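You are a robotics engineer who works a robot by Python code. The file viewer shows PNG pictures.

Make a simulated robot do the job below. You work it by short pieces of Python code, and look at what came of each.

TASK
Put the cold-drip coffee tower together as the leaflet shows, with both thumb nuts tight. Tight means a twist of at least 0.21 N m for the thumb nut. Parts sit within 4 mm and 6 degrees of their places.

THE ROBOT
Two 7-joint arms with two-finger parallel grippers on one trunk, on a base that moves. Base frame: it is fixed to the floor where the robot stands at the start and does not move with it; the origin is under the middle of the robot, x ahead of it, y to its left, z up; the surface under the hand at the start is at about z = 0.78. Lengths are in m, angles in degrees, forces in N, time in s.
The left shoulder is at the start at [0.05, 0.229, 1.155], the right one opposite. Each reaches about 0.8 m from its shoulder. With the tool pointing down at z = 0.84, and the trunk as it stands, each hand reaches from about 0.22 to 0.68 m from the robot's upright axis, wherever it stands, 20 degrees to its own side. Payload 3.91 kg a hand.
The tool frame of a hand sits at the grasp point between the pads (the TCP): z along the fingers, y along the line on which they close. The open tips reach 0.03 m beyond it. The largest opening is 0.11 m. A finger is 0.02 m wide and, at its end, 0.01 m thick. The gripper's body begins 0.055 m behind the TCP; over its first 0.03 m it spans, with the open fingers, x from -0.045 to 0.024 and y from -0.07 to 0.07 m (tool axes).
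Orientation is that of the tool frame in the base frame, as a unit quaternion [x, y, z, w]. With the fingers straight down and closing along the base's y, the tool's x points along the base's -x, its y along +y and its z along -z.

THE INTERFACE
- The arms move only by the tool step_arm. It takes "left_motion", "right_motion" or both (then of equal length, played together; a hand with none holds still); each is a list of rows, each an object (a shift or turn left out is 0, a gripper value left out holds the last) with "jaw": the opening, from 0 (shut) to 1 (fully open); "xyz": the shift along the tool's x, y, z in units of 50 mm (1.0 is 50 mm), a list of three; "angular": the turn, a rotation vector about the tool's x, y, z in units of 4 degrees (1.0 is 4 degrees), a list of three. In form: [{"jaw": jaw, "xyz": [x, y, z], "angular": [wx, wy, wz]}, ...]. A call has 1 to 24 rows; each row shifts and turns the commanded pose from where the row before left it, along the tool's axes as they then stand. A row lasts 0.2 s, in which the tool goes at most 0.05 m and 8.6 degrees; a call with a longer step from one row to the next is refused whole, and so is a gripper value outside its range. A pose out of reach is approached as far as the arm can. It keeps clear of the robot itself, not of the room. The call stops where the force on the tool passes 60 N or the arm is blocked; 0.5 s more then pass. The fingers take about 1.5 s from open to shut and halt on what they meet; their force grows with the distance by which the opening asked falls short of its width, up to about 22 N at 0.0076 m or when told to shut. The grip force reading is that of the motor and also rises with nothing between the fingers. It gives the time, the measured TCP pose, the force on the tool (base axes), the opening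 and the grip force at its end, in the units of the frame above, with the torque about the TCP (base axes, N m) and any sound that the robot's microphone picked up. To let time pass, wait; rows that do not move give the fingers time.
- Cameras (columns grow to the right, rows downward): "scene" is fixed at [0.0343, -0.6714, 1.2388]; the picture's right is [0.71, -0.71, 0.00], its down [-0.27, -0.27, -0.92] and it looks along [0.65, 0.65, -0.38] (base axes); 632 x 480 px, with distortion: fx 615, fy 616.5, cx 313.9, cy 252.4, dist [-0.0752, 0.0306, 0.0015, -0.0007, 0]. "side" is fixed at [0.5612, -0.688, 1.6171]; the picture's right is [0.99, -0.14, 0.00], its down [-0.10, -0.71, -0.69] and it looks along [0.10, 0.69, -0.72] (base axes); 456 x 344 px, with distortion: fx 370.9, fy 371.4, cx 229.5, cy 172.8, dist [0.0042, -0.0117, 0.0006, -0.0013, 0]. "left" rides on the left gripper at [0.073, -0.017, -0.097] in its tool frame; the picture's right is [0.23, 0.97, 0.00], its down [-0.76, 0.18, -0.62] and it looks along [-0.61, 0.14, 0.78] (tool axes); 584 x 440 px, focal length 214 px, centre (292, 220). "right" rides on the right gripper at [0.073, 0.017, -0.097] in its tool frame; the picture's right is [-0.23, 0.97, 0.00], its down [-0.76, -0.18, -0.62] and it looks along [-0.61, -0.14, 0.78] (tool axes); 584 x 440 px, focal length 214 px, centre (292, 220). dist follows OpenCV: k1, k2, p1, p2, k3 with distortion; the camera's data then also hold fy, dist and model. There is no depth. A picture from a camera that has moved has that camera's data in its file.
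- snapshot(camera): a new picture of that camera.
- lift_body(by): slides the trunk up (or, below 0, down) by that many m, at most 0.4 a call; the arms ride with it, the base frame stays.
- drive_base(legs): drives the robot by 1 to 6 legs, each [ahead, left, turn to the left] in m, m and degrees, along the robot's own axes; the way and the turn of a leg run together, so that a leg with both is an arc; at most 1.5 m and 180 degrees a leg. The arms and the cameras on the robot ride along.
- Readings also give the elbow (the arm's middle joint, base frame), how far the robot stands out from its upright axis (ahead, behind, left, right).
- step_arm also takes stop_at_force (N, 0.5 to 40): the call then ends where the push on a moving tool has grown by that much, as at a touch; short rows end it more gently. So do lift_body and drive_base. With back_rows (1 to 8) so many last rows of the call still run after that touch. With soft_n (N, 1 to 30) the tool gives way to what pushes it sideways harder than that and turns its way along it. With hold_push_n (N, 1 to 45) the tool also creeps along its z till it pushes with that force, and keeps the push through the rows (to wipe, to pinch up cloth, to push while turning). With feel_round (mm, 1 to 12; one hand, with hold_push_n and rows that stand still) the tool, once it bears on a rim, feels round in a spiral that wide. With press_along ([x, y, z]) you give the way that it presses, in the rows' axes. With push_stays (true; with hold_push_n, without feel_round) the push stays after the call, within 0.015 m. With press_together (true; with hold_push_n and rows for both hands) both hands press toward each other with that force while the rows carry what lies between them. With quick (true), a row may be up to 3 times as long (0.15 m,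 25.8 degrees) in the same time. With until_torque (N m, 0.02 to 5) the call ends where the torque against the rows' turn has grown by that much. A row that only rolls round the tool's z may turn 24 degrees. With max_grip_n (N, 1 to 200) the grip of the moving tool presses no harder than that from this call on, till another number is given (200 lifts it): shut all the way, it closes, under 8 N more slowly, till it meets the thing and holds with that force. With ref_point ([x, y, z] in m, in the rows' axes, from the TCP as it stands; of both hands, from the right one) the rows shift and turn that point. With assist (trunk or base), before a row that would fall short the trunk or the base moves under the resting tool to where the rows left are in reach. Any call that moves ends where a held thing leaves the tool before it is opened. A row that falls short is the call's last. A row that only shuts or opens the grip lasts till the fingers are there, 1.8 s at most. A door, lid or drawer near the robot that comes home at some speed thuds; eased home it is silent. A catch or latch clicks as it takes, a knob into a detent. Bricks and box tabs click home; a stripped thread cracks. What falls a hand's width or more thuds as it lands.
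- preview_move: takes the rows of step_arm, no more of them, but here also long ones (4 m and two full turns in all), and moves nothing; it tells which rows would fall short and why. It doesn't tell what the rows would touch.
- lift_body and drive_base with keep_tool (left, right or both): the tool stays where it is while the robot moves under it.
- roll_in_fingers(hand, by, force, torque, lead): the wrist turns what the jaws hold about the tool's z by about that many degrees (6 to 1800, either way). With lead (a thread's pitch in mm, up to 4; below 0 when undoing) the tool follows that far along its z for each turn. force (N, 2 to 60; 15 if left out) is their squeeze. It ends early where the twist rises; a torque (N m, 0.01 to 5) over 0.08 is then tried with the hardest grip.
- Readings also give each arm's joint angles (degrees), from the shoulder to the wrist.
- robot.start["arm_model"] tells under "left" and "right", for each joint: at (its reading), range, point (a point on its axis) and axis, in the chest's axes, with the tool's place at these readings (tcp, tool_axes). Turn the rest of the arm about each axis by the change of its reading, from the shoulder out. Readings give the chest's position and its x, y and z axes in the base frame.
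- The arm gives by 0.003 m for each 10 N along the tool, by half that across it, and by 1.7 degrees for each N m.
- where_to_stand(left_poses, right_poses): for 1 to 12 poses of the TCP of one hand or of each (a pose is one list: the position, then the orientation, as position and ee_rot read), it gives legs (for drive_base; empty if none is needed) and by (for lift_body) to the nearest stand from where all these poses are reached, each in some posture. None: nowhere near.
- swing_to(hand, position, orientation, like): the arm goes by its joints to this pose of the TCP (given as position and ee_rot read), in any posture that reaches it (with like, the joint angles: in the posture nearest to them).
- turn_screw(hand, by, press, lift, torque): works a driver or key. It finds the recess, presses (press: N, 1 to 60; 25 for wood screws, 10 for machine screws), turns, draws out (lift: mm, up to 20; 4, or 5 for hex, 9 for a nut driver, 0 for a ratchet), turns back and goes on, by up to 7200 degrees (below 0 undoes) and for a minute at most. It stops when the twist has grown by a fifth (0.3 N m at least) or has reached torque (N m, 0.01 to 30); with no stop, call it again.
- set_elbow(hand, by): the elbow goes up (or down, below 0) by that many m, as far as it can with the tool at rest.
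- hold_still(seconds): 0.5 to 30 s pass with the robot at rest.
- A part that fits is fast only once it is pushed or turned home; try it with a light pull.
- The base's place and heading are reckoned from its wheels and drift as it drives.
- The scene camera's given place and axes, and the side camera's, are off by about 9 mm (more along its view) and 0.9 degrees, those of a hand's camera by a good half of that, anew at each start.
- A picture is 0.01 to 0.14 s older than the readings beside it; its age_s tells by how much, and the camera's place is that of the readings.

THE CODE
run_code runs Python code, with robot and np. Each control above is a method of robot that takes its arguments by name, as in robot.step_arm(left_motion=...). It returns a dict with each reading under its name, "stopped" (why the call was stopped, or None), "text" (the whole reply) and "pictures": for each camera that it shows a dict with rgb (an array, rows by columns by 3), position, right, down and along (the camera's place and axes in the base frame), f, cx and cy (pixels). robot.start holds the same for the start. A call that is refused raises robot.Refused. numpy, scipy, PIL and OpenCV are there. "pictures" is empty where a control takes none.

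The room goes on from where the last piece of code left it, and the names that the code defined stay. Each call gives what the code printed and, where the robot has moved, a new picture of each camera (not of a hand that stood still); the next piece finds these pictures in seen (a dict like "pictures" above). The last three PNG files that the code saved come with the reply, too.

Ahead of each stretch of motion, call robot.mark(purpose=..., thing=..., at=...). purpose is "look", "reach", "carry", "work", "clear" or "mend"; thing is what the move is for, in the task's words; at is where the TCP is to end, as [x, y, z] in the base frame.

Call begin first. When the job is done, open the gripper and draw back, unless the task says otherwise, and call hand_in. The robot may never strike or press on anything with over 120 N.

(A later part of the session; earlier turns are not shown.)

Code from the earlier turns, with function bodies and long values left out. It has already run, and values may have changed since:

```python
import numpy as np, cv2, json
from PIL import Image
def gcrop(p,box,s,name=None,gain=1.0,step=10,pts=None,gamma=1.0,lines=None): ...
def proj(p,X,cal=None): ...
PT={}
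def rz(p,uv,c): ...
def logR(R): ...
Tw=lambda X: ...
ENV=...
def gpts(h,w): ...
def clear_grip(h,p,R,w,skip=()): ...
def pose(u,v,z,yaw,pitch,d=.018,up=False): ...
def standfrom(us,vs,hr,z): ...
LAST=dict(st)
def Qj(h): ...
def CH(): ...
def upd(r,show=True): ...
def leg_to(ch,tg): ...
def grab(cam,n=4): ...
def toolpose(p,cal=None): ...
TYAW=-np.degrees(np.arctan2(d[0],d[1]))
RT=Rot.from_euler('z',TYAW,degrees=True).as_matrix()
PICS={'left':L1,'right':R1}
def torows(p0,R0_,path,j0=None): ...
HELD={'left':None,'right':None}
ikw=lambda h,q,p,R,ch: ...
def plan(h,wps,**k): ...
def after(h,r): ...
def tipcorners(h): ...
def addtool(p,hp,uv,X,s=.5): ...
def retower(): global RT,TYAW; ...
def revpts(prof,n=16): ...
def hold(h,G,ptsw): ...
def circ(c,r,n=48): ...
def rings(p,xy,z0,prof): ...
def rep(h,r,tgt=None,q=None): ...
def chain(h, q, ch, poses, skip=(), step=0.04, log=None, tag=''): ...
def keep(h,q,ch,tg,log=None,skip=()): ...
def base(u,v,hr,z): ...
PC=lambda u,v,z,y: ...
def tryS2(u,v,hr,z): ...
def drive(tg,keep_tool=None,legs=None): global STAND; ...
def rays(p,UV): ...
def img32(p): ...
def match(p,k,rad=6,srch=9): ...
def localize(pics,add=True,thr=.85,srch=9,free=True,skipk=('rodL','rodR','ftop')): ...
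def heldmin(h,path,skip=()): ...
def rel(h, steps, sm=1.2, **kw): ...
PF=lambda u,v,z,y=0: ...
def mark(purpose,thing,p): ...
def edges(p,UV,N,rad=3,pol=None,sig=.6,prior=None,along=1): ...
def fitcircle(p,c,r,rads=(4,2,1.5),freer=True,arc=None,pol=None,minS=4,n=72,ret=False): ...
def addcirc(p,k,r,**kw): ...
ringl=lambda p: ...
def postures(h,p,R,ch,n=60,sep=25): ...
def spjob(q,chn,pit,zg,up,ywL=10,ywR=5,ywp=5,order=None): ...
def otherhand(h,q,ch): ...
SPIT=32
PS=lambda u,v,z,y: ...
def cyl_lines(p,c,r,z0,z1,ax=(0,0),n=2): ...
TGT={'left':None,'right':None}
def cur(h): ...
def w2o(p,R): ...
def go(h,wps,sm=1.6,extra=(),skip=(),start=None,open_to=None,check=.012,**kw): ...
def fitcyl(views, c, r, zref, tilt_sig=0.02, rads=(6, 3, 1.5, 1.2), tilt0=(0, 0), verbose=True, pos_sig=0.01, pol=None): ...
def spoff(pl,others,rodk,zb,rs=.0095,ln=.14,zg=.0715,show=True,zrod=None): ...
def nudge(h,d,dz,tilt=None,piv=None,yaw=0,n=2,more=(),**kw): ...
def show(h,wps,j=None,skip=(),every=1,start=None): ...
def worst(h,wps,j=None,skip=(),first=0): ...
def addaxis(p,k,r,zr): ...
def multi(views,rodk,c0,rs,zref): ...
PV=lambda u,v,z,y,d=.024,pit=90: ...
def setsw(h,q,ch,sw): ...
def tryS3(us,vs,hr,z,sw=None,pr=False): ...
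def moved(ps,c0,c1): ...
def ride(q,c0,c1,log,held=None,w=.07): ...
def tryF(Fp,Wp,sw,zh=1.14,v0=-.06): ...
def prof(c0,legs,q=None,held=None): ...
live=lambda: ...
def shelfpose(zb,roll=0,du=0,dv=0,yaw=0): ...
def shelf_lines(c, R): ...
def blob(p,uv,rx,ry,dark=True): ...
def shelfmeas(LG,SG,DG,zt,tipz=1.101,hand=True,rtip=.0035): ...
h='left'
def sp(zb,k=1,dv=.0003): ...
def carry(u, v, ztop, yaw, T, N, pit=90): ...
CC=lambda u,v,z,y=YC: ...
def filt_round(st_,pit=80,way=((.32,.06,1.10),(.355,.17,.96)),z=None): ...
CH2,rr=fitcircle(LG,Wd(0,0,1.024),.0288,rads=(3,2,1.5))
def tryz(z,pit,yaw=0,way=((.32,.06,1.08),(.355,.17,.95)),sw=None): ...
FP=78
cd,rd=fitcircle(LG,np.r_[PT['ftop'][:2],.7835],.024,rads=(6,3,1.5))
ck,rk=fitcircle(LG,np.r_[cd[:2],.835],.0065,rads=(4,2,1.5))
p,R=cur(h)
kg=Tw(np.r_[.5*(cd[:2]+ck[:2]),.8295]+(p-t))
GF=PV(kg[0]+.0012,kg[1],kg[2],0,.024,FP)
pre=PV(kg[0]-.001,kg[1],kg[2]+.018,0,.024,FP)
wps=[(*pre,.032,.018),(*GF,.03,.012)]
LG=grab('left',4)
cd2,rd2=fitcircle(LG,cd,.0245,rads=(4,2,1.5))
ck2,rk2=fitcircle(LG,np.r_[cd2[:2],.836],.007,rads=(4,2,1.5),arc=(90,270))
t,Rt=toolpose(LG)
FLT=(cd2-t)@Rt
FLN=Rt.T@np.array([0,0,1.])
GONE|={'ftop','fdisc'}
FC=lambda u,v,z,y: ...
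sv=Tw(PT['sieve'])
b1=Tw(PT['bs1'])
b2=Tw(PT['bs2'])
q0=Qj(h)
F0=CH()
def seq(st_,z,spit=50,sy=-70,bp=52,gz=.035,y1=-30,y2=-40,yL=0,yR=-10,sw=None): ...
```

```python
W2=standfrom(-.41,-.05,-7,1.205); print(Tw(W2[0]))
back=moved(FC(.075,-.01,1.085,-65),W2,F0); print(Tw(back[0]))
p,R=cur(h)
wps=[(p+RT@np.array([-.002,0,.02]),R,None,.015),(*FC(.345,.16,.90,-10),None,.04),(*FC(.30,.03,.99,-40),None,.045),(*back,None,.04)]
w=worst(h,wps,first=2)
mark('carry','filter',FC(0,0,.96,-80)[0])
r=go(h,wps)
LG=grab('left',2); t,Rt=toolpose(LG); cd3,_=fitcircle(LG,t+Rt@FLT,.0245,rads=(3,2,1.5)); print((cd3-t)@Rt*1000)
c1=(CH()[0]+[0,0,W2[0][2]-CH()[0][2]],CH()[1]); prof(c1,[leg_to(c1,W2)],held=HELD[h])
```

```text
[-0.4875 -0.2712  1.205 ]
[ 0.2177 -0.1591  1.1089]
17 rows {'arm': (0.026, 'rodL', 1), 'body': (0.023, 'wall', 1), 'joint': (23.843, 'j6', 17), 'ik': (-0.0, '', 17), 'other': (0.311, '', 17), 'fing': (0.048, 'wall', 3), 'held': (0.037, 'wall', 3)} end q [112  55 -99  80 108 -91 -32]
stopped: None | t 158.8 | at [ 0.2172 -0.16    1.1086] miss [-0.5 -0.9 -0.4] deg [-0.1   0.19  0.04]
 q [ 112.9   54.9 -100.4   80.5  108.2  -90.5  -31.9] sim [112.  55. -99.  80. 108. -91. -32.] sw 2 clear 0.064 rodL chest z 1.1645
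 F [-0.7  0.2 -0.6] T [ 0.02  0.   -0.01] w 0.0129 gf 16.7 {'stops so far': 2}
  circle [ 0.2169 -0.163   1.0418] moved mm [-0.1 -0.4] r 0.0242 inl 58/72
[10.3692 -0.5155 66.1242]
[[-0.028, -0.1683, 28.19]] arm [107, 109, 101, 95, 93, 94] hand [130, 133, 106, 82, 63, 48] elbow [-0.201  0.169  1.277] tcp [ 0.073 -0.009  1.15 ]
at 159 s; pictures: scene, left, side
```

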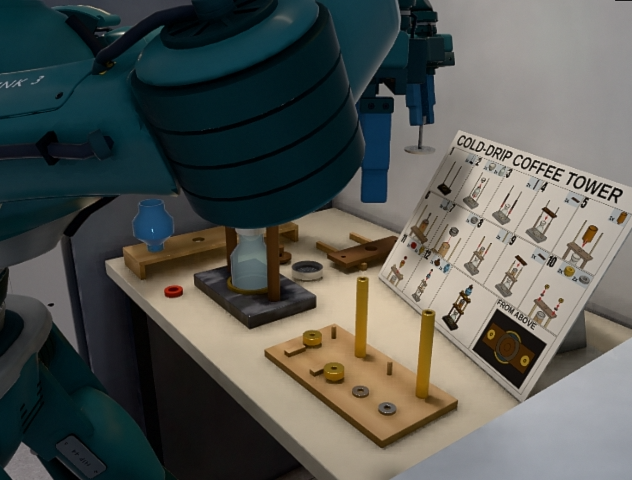

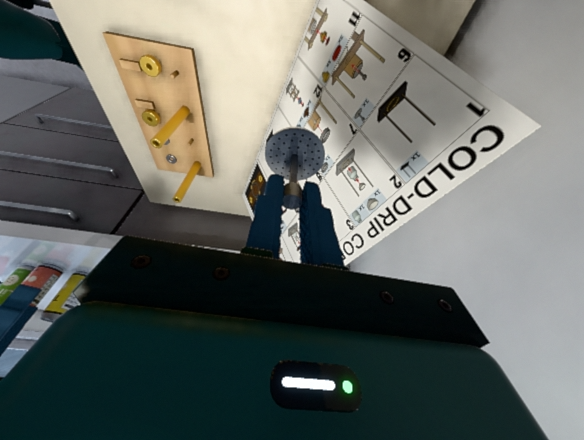

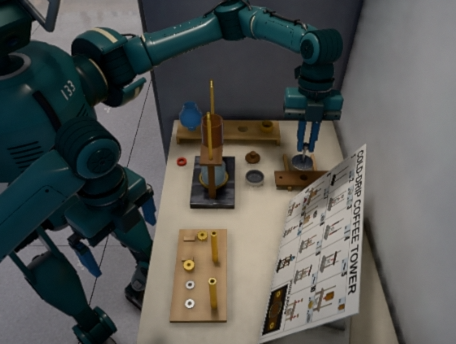

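```python
LF=grab('left',4)
r=robot.lift_body(by=round(1.205-LAST['chest position'][2],3)); upd(r,False); after(h,r); TGT[h]=None; print(r['stopped'],Tw(CH()[0]))
r=drive(W2); TGT['left']=None
LG=grab('left',3); RG=grab('right',3); _=localize([LG,RG]); PICS['left']=LG; PICS['right']=RG
print(Tw(CH()[0]),np.degrees(logR(CH()[1]))[2]-TYAW,Tw(cur(h)[0]))
CH3,rr=fitcircle(LG,CH2,.0288,rads=(5,3,1.5))
im=gcrop(LF,(280,0,460,200),5,None,gamma=1,step=0); Image.fromarray(im).rotate(150,expand=True,resample=Image.BICUBIC).save('a.png')
```

```text
None [-0.4017 -0.1262  1.2022]
legs [[-0.0281, -0.1679, 28.19]]
stopped: None base [-0.4872 -0.2728  1.2017] hr -7.5 {'stops so far': 2}
  left [ 0.0768 -0.0156  1.1479] [ 113.4   54.7 -100.8   80.2  108.3  -90.7  -31.9] clear 0.100 partition w 0.0129
  right [-0.0936 -0.409   1.1709] [  97.4   26.5  -69.5  101.2  -78.1  111.8 -101.8] clear 0.155 self w 0.1099
rejected [('tFL', [-1.6, -0.3]), ('tFL', [-7.0, 0.8]), ('bFR', [-6.5, 5.4]), ('sieve', [1.8, -1.9])]
used 17 ['tBL', 'bBR', 'B1', 'B2', 'bs1', 'bs2', 'nut1', 'nut2', 'w1', 'w2', 'tFR', 'tBR', 'tBL', 'bBR', 'B1', 'Bc', 'B2'] rms 0.46 shift at tower mm [-3.7  5.6  0. ] deg 0.58 pic err [array([-0.1,  0.1,  0.3]), array([ 0.1, -0.1, -0.2])]
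[-0.4881 -0.2721  1.2017] -6.964337659631889 [ 0.0732 -0.0091  1.1481]
  circle [0.002  0.0001 1.024 ] moved mm [ 0.4 -0.1] r 0.0287 inl 67/72
at 162 s; pictures: scene, right, left, side, a.png
```

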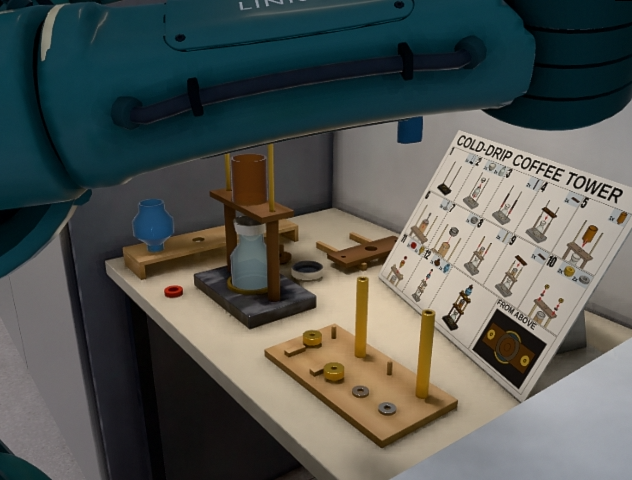

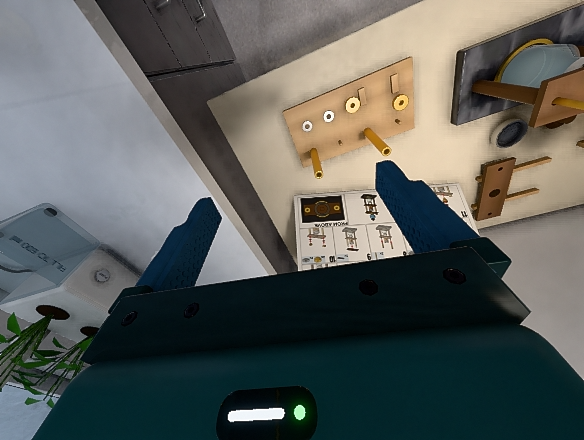

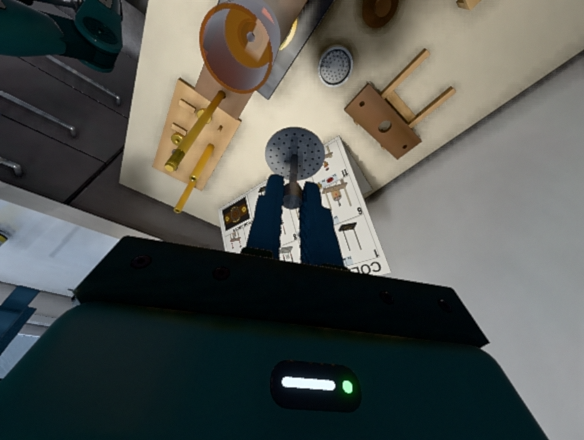

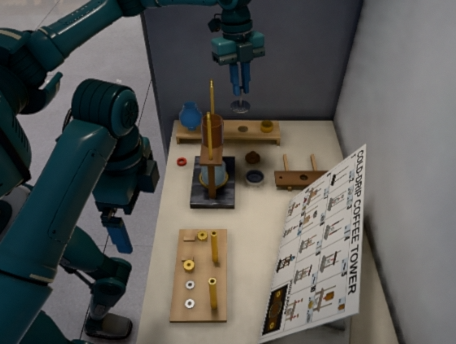

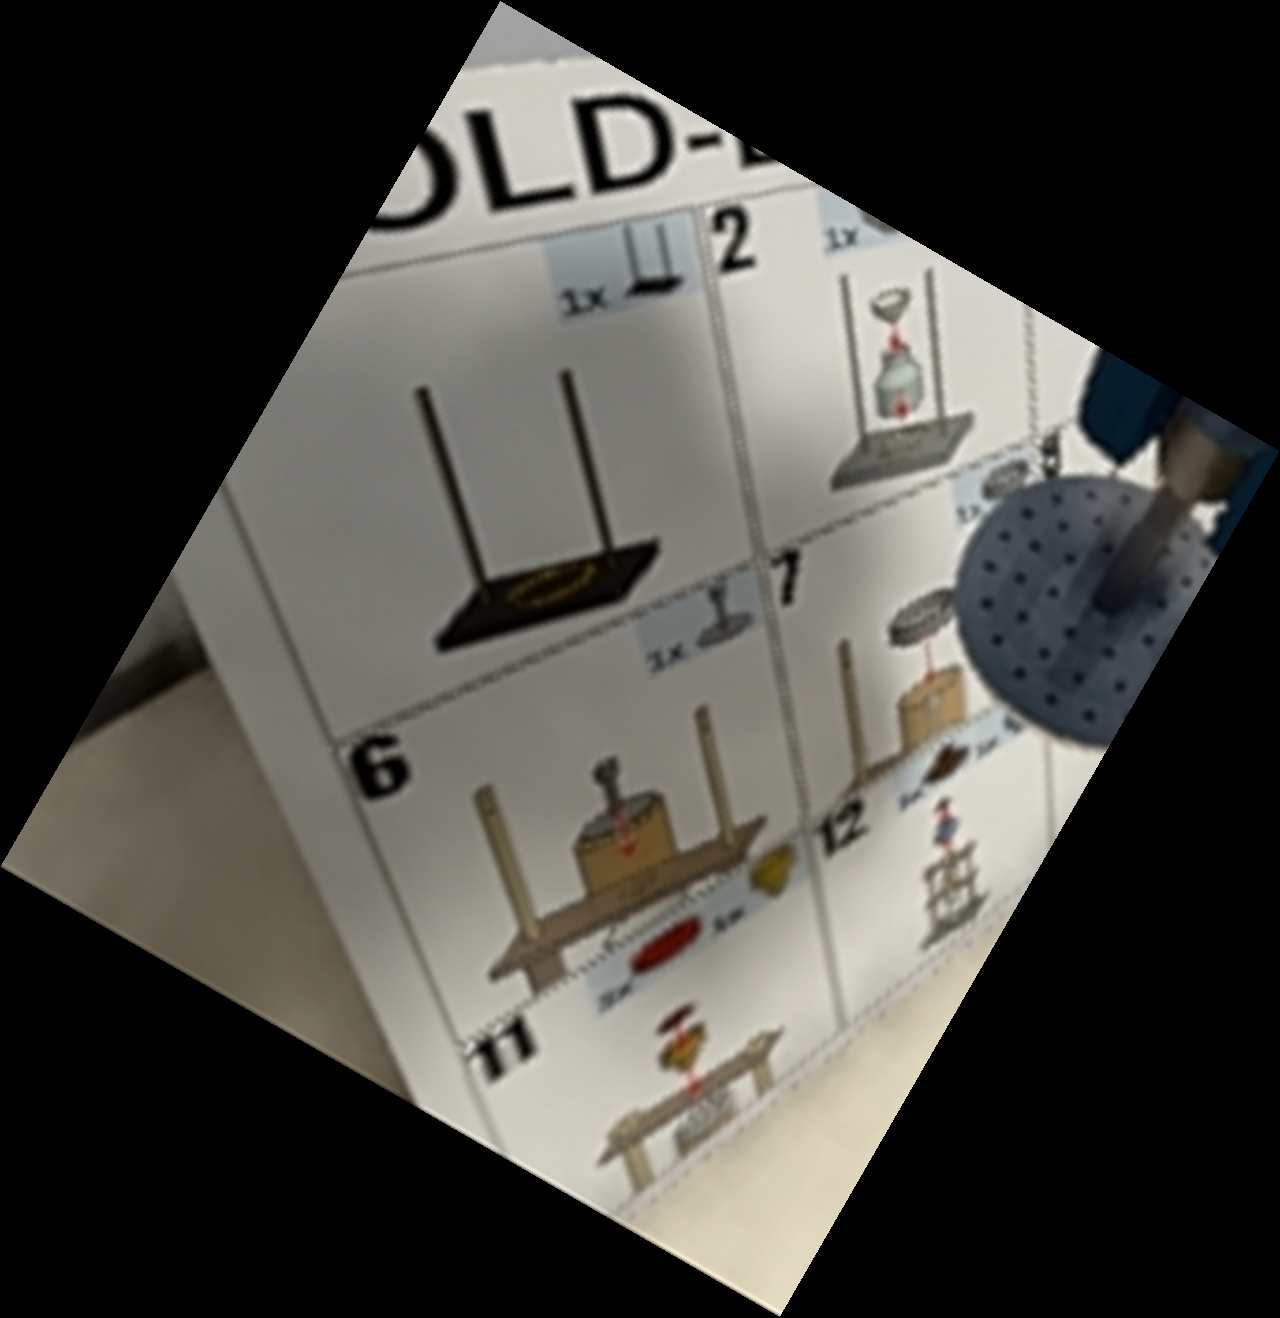

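```python
cch=Tw(CH3)
for y in(-65,-72,-80,-88):
    print(y,[clear_grip(h,*FC(cch[0],cch[1],z,y),.02,skip=('chamb2',)) for z in(1.03,.99,.958)])
YF=-80
wps=[(*FC(.02,-.002,1.068,-76),None,.03),(*FC(cch[0],cch[1],1.033,YF),None,.02)]
w=worst(h,wps)
r=go(h,wps)
LG=grab('left',4); PICS[h]=LG; DG=grab('side',3); t,Rt=toolpose(LG)
cd3,_=fitcircle(LG,t+Rt@FLT,.0243,rads=(3,2,1.5),arc=(-10,200)); print((cd3-t)@Rt*1000)
CH4,rr=fitcircle(LG,CH3,.0288,rads=(3,2,1.5),arc=(-10,200))
gcrop(LG,(245,95,345,205),9,'a.png',gamma=.7,step=0,lines=[proj(LG,circ(cd3,.0243)),proj(LG,circ(CH4,rr))]);
```

```text
-65 [[(0.0495, 'rodL'), (0.045, 'rodL')], [(0.0227, 'rodL'), (0.0347, 'rodL')], [(0.0165, 'rodL'), (0.0341, 'rodL')]]
-72 [[(0.0509, 'rodL'), (0.0478, 'rodL')], [(0.0256, 'rodL'), (0.0376, 'rodL')], [(0.0193, 'rodL'), (0.037, 'rodL')]]
-80 [[(0.052, 'rodL'), (0.0499, 'rodL')], [(0.0277, 'rodL'), (0.0397, 'rodL')], [(0.0214, 'rodL'), (0.0391, 'rodL')]]
-88 [[(0.0525, 'rodL'), (0.0515, 'rodL')], [(0.0286, 'rodL'), (0.0414, 'rodL')], [(0.0217, 'rodL'), (0.0399, 'shelfA')]]
6 rows {'arm': (0.053, 'partition', 6), 'body': (0.055, 'rodL', 6), 'fing': (0.044, 'chamb2', 6), 'joint': (23.917, 'j6', 3), 'ik': (-0.0, '', 6), 'other': (0.307, '', 3), 'held': (0.005, 'chamb2', 6)} end q [ 111   68 -102   99  107  -88  -41]
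stopped: None | t 163.8 | at [0.0013 0.0027 1.0998] miss [-0.8 -0.5 -0. ] deg [0.08 0.12 0.24]
 q [109.8  67.8 -99.6  99.5 106.7 -88.8 -40.7] sim [ 111.   68. -102.   99.  107.  -88.  -41.] sw 0 clear 0.053 partition chest z 1.2014
 F [-0.1 -0.5 -0.7] T [0.03 0.   0.01] w 0.0129 gf 16.9 {'stops so far': 2}
  circle [ 0.0016 -0.0016  1.0334] moved mm [ 0.1 -0.9] r 0.0244 inl 55/72
[ 9.8969 -0.5597 66.2222]
  circle [ 0.0015 -0.0005  1.024 ] moved mm [-0.5 -0.5] r 0.0286 inl 69/72
at 164 s; pictures: scene, left, side, a.png
```

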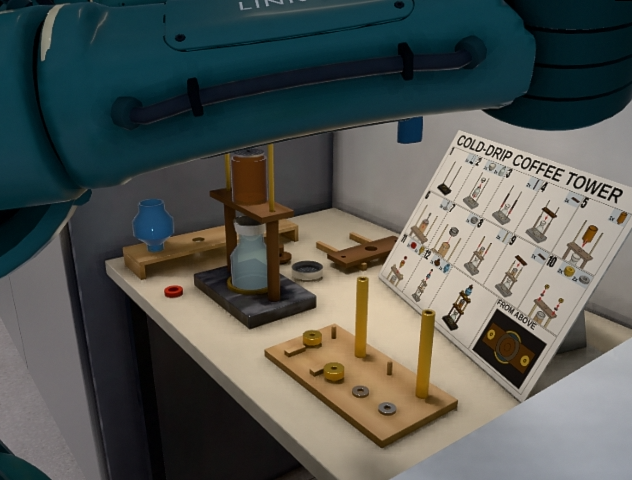

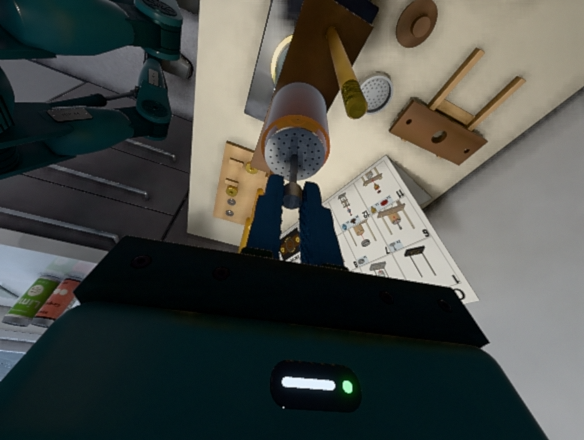

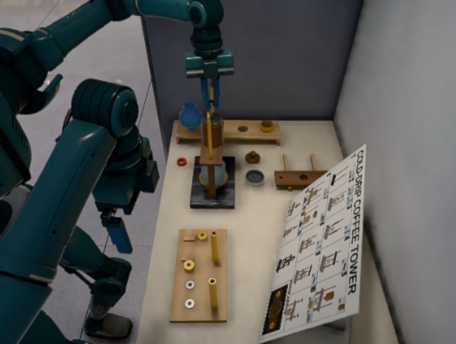

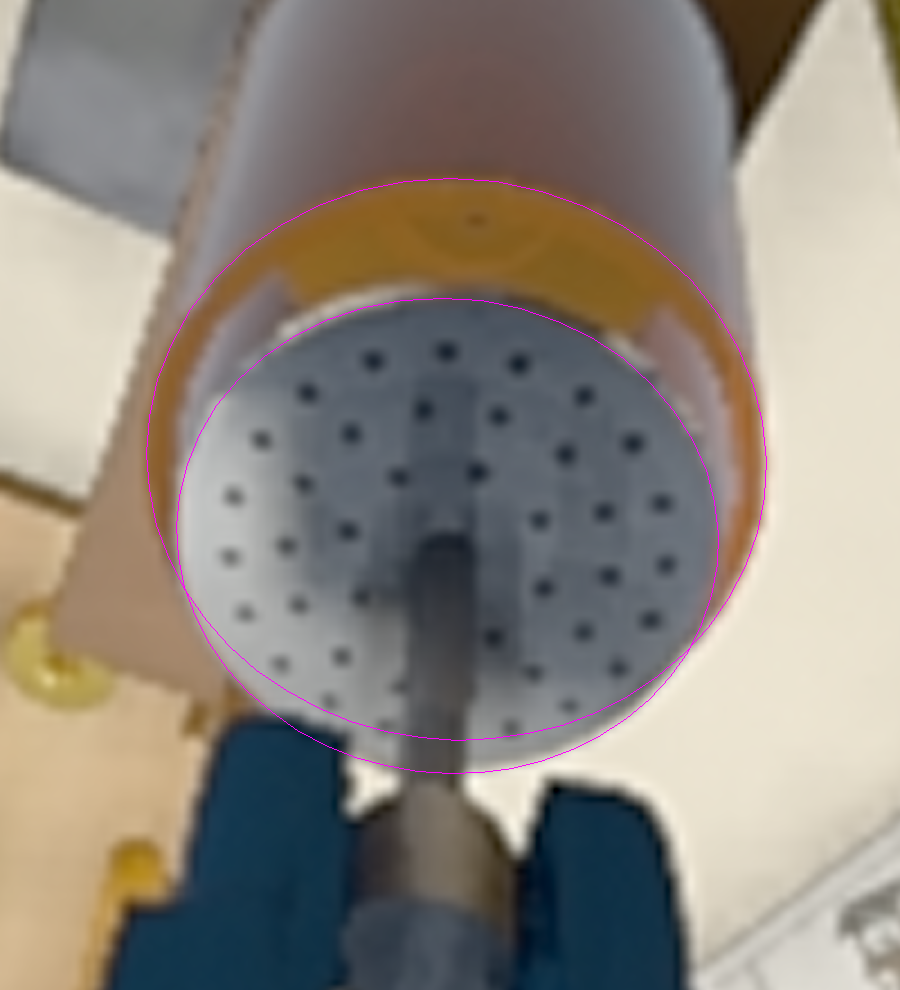

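```python
r=nudge(h,[-.0003,.0007],-.003,n=1,more=[(-.027,.006)],stop_at_force=3.5)
LG=grab('left',4); PICS[h]=LG; t,Rt=toolpose(LG)
CH5,rr=fitcircle(LG,CH4,.0288,rads=(3,2,1.5),arc=(-10,200)); cd3=t+Rt@FLT; print('disc',Tw(cd3))
gcrop(LG,(235,95,355,225),8,'a.png',gamma=.7,step=0,lines=[proj(LG,circ(cd3,.0243)),proj(LG,circ(CH5,rr))]);
# finger room inside the mouth at the end of the way
for w_ in(.0135,.02):
    G=gpts(h,w_)[1]@Rt.T+t+[0,0,.9595-cd3[2]]; G=G[G[:,2]<1.026]; print(w_,np.hypot(*(G-CH5)[:,:2].T).max())
```

```text
stopped: None | t 165.6 | at [0.0019 0.0028 1.0707] miss [ 0.3 -1.   0.8] deg [0.11 0.01 0.15]
 q [ 107.3   68.5 -102.   100.7  104.8  -84.3  -41.3] sim [ 107.   69. -101.  101.  105.  -85.  -42.] sw 2 clear 0.051 partition chest z 1.204
 F [-0.1 -0.5 -0.9] T [ 0.02  0.   -0.01] w 0.0129 gf 17.0 {'stops so far': 2}
  circle [ 0.0021 -0.0005  1.024 ] moved mm [ 0.7 -0.1] r 0.0287 inl 69/72
disc [ 0.0029 -0.0006  1.004 ]
0.0135 0.025429747852331687
0.02 0.028304587136258347
at 166 s; pictures: scene, left, side, a.png
```

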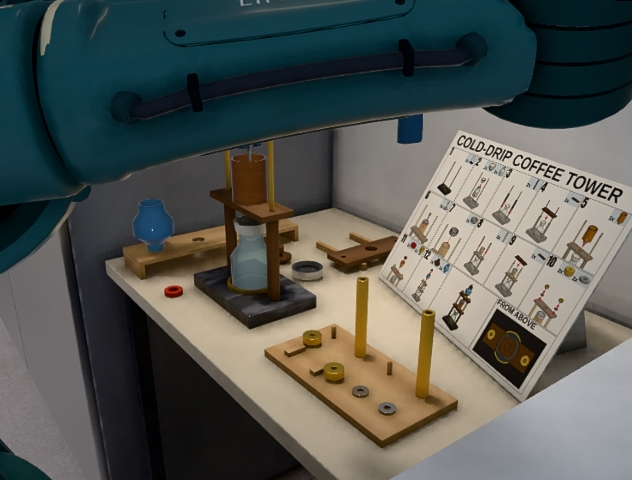

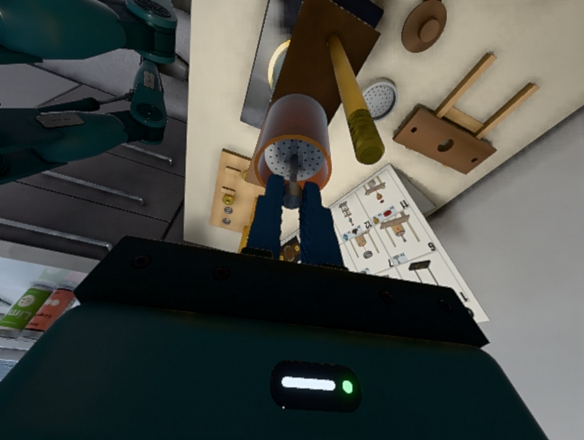

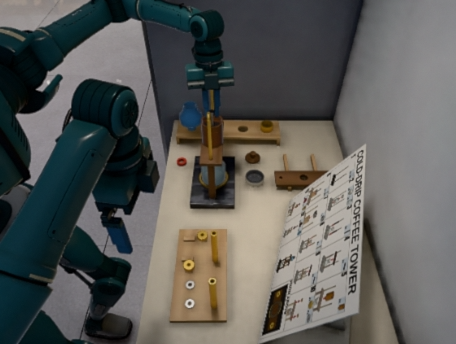

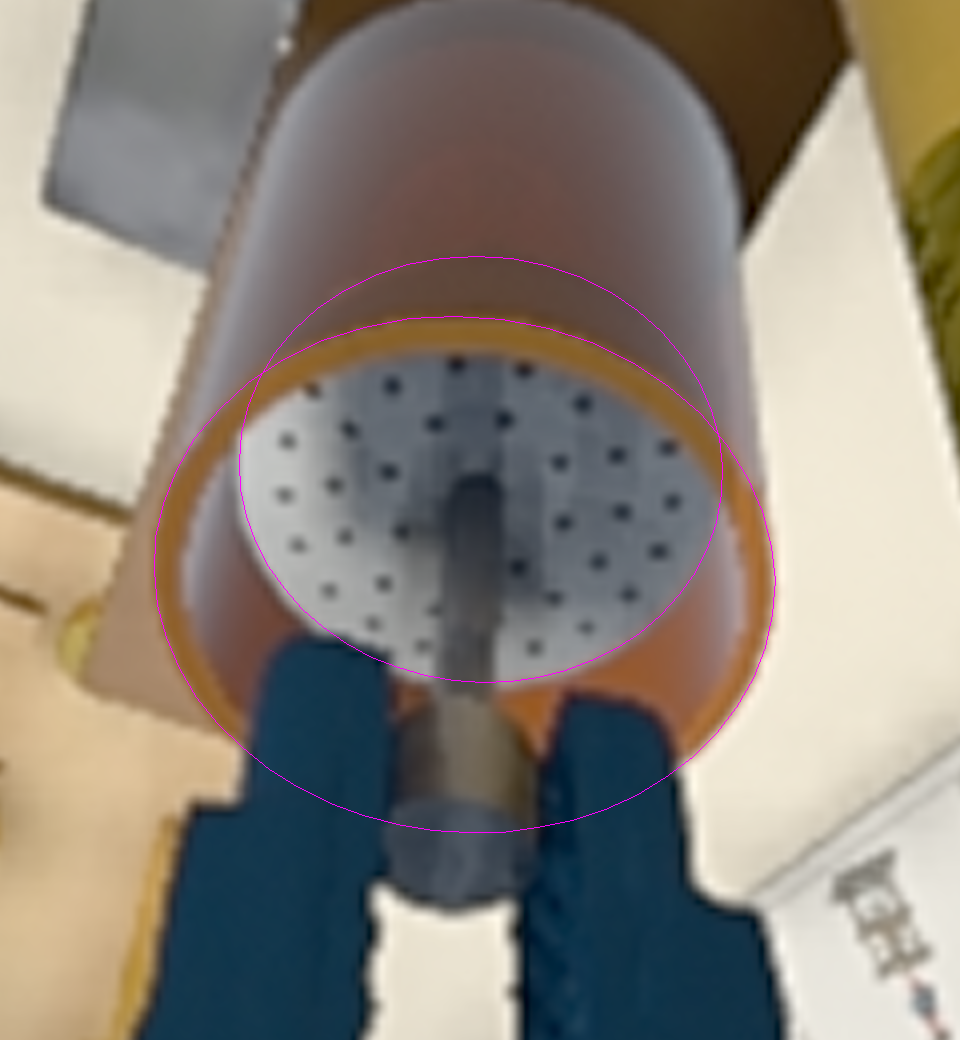

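```python
r=nudge(h,[-.0005,-.0004],-.012,n=2,more=[(-.037,.007)],stop_at_force=3.5)
LG=grab('left',4); PICS[h]=LG; t,Rt=toolpose(LG)
CH5,rr=fitcircle(LG,CH5,.0288,rads=(3,2,1.5),arc=(-10,200)); cd3=t+Rt@FLT; print('disc',Tw(cd3))
gcrop(LG,(225,105,365,265),7,'a.png',gamma=.7,step=0,lines=[proj(LG,circ(cd3,.0243)),proj(LG,circ(CH5,rr))]);
```

```text
stopped: stopped in row 9 (left hand): the force on the tool changed by as much as was asked; the commanded pose now lies on the row's line, as far along as the tool got | t 168.1 | at [0.0009 0.0031 1.0296] miss [-0.3  0.1  8.4] deg [0.05 0.04 0.11]
 q [ 102.3   69.1 -102.9  101.6  101.9  -79.1  -41.7] sim [ 102.   69. -105.  102.  102.  -77.  -42.] sw 4 clear 0.024 rodL chest z 1.2039
 F [ 0.2  1.  -0.3] T [ 0.01 -0.03 -0.02] w 0.0129 gf 17.2 {'stops so far': 2, 'stopped in row 9 (left hand)': "the force on the tool changed by as much as was asked; the commanded pose now lies on the row's line, as far along as the tool got"}
  circle [0.001  0.0012 1.024 ] moved mm [-1.1  1.8] r 0.0284 inl 62/72
disc [ 0.0012 -0.      0.9625]
at 168 s; pictures: scene, left, side, a.png
```

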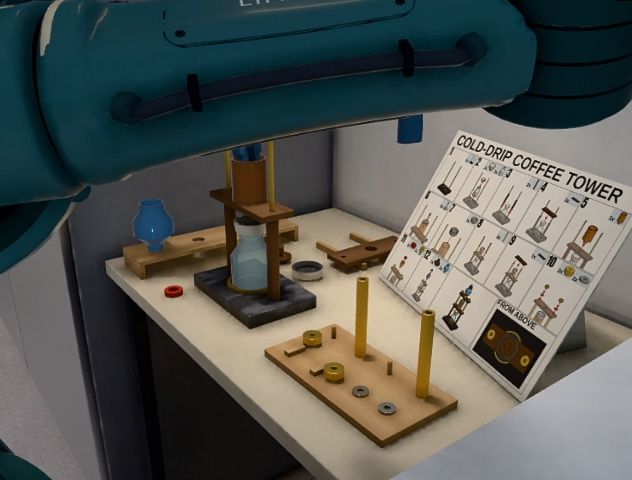

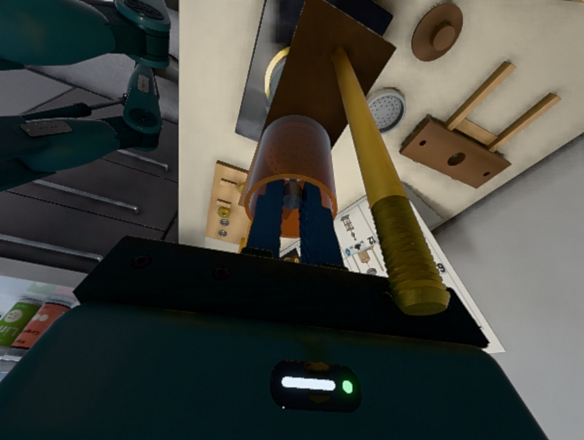

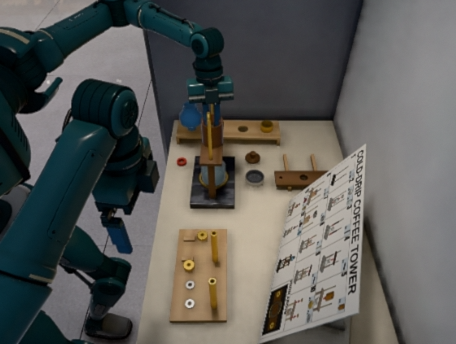

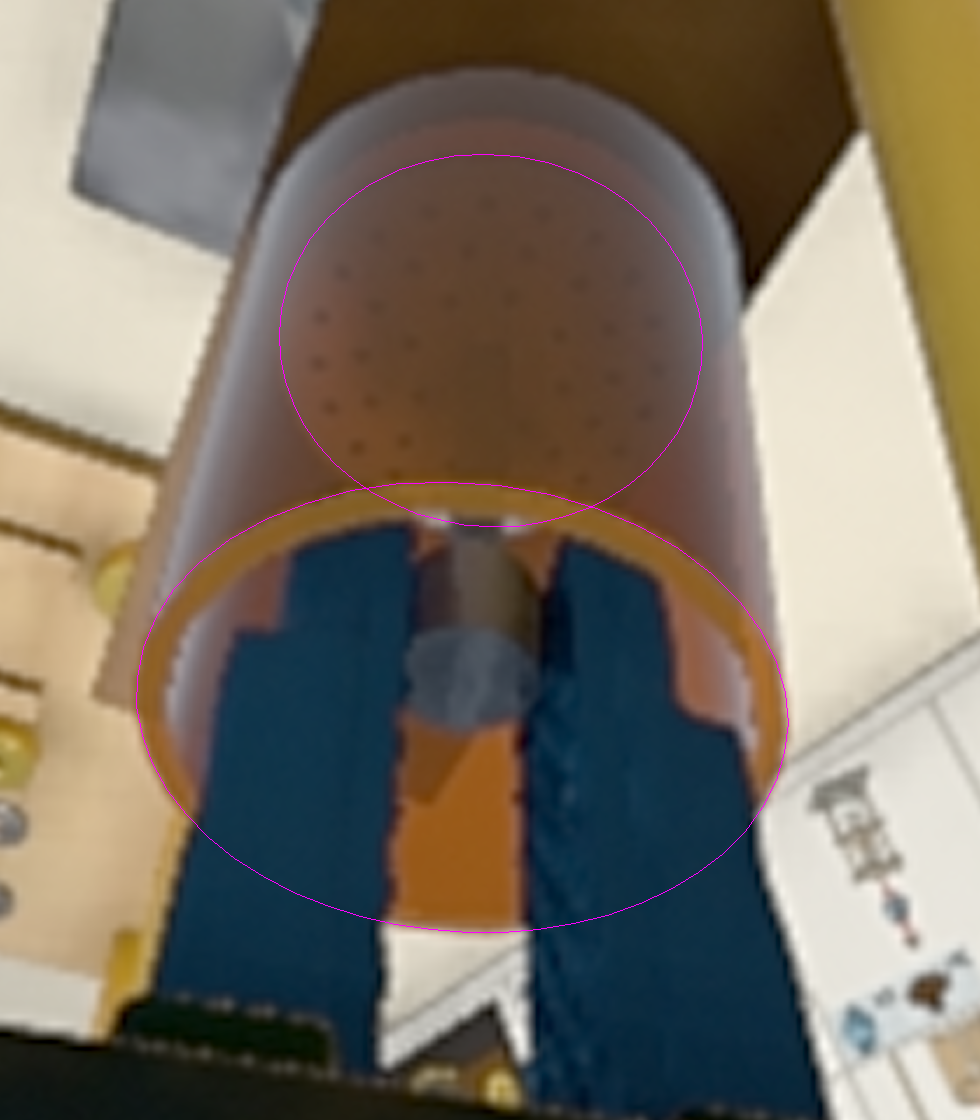

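```python
SG=grab('scene',8)
svw=PT['sieve']
gcrop(SG,(283,250,333,290),20,'a.png',gamma=.7,step=5)
for uv in((292.5,268),(323,268),(293,275),(322.5,275),(308,281),(308,274),(308,261)): print(uv,rz(SG,np.array(uv,float),svw))
gcrop(LG,(360,75,420,145),14,'b.png',gamma=.8,step=10)
p,R=cur(h)
SVP=52; SV=lambda u,v,z,y: pose(u,v,z,y,SVP,.023)
wps=[(p+[0,0,.042],R,None,.02),(*pose(.06,.005,1.075,-80,75,.023),.05,.04),(*pose(.125,.02,1.03,-76,64,.023),.07,.04),(*SV(.13,.02,.93,-70),.08,.04),(*SV(sv[0],sv[1],.84,-70),.08,.03)]
show(h,wps,j=.019);
```

```text
(292.5, 268) [-0.0256  0.7978]
(323, 268) [0.0306 0.7977]
(293, 275) [-0.0248  0.7837]
(322.5, 275) [0.0297 0.7837]
(308, 281) [0.0029 0.7712]
(308, 274) [0.0029 0.7854]
(308, 261) [0.003  0.8114]
 1 [0.001 0.003 1.036] [ 103   69 -103  101  102  -80  -42] sw   3 el [-0.25  0.21  1.23] arm 0.028 rodL body 0.023 rodL fing -0.019 chamb2   
 2 [0.001 0.003 1.053] [ 105   69 -102  101  103  -82  -42] sw   2 el [-0.25  0.21  1.23] arm 0.043 rodL body 0.027 rodL fing -0.003 chamb2   
 3 [0.01  0.004 1.072] [ 106   68 -101   98  105  -84  -43] sw   1 el [-0.25  0.21  1.24] arm 0.054 partition body 0.034 rodL fing 0.016 chamb2   
 4 [0.04  0.008 1.088] [ 106   64 -100   90  107  -86  -47] sw   1 el [-0.23  0.2   1.24] arm 0.066 partition body 0.043 rodL fing 0.032 chamb2   
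 5 [0.073 0.015 1.085] [104  60 -99  80 110 -84 -53] sw   1 el [-0.21  0.19  1.24] arm 0.078 partition body 0.038 rodL fing 0.030 chamb2   
 6 [0.104 0.024 1.063] [ 99  58 -98  70 114 -79 -60] sw   2 el [-0.2   0.18  1.23] arm 0.078 rodL body 0.037 rodL fing 0.037 chamb2   
 7 [0.122 0.03  1.033] [ 93  57 -97  65 118 -74 -64] sw   4 el [-0.2   0.17  1.21] arm 0.074 rodL body 0.045 rodL fing 0.047 chamb2   
 8 [0.124 0.032 0.994] [ 87  58 -96  64 122 -67 -68] sw   5 el [-0.2   0.18  1.19] arm 0.051 rodL body 0.045 rodL fing 0.046 chamb2   
 9 [0.125 0.033 0.956] [ 81  58 -94  62 127 -62 -72] sw   7 el [-0.2   0.18  1.17] arm 0.038 rodL body 0.040 shelfA fing 0.040 shelfA   
10 [0.123 0.032 0.923] [ 76  57 -94  61 130 -58 -76] sw   9 el [-0.2   0.17  1.16] arm 0.034 rodL body 0.021 shelfA fing 0.028 shelfA   
11 [0.121 0.029 0.894] [ 73  55 -93  58 131 -56 -79] sw  10 el [-0.2   0.17  1.15] arm 0.031 rodL body 0.011 shelfA fing 0.029 shelfA   
12 [0.119 0.028 0.867] [ 70  54 -93  56 132 -54 -82] sw  12 el [-0.2   0.16  1.13] arm 0.027 rodL body 0.014 shelfA fing 0.032 carafe   
13 [0.118 0.027 0.858] [ 68  53 -93  55 133 -54 -83] sw  12 el [-0.2   0.16  1.13] arm 0.026 rodL body 0.017 shelfA fing 0.027 base
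at 168 s; pictures: a.png, b.png
```

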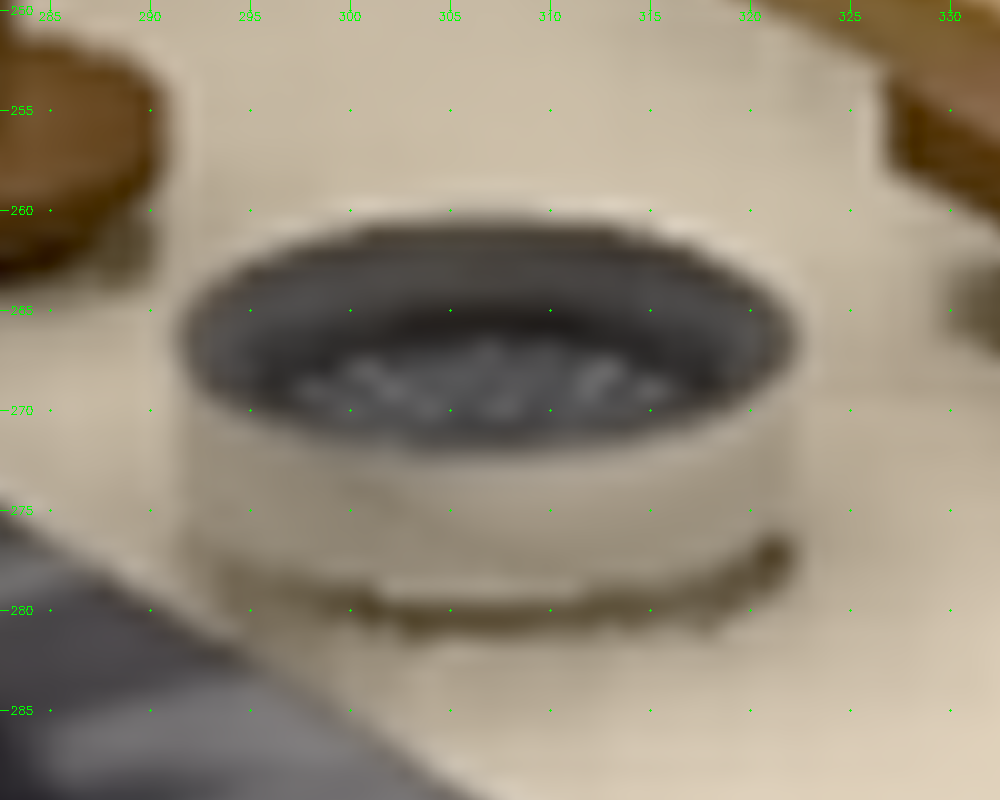

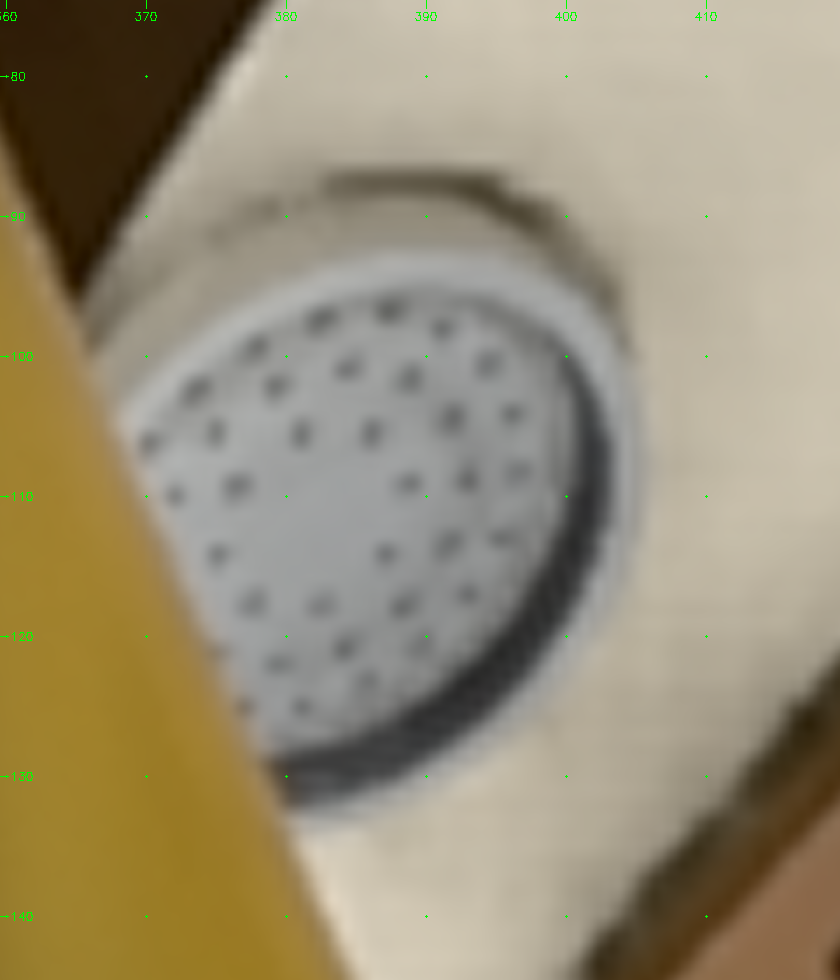

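```python
for SVP in(45,52,58):
  for y in(-72,-80,-88):
    SV=lambda u,v,z,y: pose(u,v,z,y,SVP,.025)
    wps=[(p+[0,0,.042],R,None,.02),(*pose(.06,.005,1.075,-80,75,.023),.05,.04),(*pose(.125,.02,1.03,(y-80)/2,64,.023),.07,.04),(*SV(.134,.02,.93,y),.078,.04),(*SV(sv[0]+.002,sv[1],.84,y),.078,.03),(*SV(sv[0],sv[1],.797,y),.078,.03)]
    print(SVP,y,end=' '); worst(h,wps,j=.019,first=3,skip=('sieve','table'))
```

```text
45 -72 15 rows {'arm': (0.027, 'rodL', 1), 'body': (0.011, 'rack', 15), 'joint': (20.343, 'j5', 15), 'ik': (-0.0, '', 15), 'other': (0.313, '', 2), 'fing': (0.004, 'base', 15)} end q [  60   46  -87   39  144  -59 -100]
45 -80 15 rows {'arm': (0.013, 'rodL', 15), 'body': (0.008, 'rack', 15), 'joint': (17.605, 'j4', 15), 'ik': (-0.0, '', 15), 'other': (0.313, '', 2), 'fing': (0.005, 'base', 15)} end q [  61   36  -86   20  143  -73 -110]
45 -88 15 rows {'arm': (-0.005, 'rodL', 13), 'body': (0.008, 'rack', 15), 'joint': (5.867, 'j4', 13), 'ik': (-0.011, '', 15), 'other': (0.313, '', 2), 'fing': (0.007, 'base', 15)} end q [  63   32  -86   11  140  -80 -117]
52 -72 15 rows {'arm': (0.022, 'rodL', 15), 'body': (0.014, 'shelfA', 12), 'joint': (28.203, 'j5', 15), 'ik': (-0.0, '', 15), 'other': (0.313, '', 2), 'fing': (0.007, 'base', 15)} end q [ 63  47 -91  44 136 -56 -92]
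52 -80 15 rows {'arm': (0.013, 'rodL', 15), 'body': (0.023, 'rodL', 1), 'joint': (27.811, 'j5', 15), 'ik': (-0.0, '', 15), 'other': (0.313, '', 2), 'fing': (0.008, 'base', 15)} end q [  64   41  -90   32  136  -66 -101]
52 -88 15 rows {'arm': (-0.02, 'rodL', 15), 'body': (0.023, 'rodL', 1), 'joint': (5.503, 'j4', 15), 'ik': (-0.002, '', 15), 'other': (0.313, '', 2), 'fing': (0.009, 'base', 15)} end q [  65   29  -89    8  136  -80 -115]
58 -72 15 rows {'arm': (0.01, 'rodL', 15), 'body': (0.017, 'shelfA', 12), 'joint': (29.486, 'j6', 4), 'ik': (-0.0, '', 15), 'other': (0.313, '', 2), 'fing': (0.008, 'base', 15)} end q [ 67  47 -94  47 129 -54 -84]
58 -80 15 rows {'arm': (0.004, 'rodL', 15), 'body': (0.023, 'rodL', 1), 'joint': (29.482, 'j6', 4), 'ik': (-0.0, '', 15), 'other': (0.313, '', 2), 'fing': (0.009, 'base', 15)} end q [ 66  43 -93  38 130 -62 -94]
58 -88 15 rows {'arm': (-0.011, 'rodL', 15), 'body': (0.023, 'rodL', 1), 'joint': (24.011, 'j4', 15), 'ik': (-0.0, '', 15), 'other': (0.313, '', 2), 'fing': (0.01, 'base', 15)} end q [  66   36  -92   26  130  -71 -105]
at 168 s; pictures: none, as the robot has not moved
```

```python
SVP=50; YS=-74; SV=lambda u,v,z,y: pose(u,v,z,y,SVP,.025)
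wps=[(p+[0,0,.042],R,None,.018),(*pose(.06,.005,1.075,-80,75,.023),.05,.04),(*pose(.128,.02,1.03,-77,63,.023),.07,.04),(*SV(.14,.02,.93,YS),.076,.04),(*SV(sv[0]+.007,sv[1]+.002,.84,YS),.076,.03)]
w=worst(h,wps,j=.019,first=3)
mark('reach','grey sieve',SV(sv[0],sv[1],.797,YS)[0])
r=go(h,wps,open_to=.0185)
LG=grab('left',4); PICS[h]=LG; SG=grab('scene',3); DG=grab('side',3)
cs,rs_=fitcircle(LG,PT['sieve'],.029,rads=(4,2,1.5))
u0,v0=proj(LG,cs).astype(int); gcrop(LG,(u0-55,v0-60,u0+55,v0+50),8,'a.png',gamma=.9,step=0,lines=[proj(LG,circ(cs,rs_)),proj(LG,circ(cs-[0,0,.014],rs_))])
gcrop(SG,(215,140,285,225),9,'b.png',gamma=.6,step=10);
```

```text
14 rows {'arm': (0.027, 'rodL', 1), 'body': (0.023, 'rodL', 1), 'joint': (28.214, 'j5', 14), 'ik': (-0.0, '', 14), 'other': (0.313, '', 3), 'fing': (0.026, 'chamb2', 4)} end q [ 67  49 -90  46 136 -61 -91]
stopped: None | t 171.7 | at [0.1262 0.0298 0.8617] miss [ 0.3 -1.2  2.5] deg [-0.21  0.12 -0.31]
 q [ 67.2  49.4 -89.1  46.4 134.7 -61.1 -90.4] sim [ 67.  49. -90.  46. 136. -61. -91.] sw 10 clear 0.029 rodL chest z 1.2037
 F [0.  0.  0.2] T [0.02 0.   0.  ] w 0.0756 gf 0.1 {'stops so far': 2}
  circle [0.1226 0.0156 0.8006] moved mm [-0.7  2. ] r 0.0268 inl 47/72
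at 172 s; pictures: scene, left, side, a.png, b.png
```

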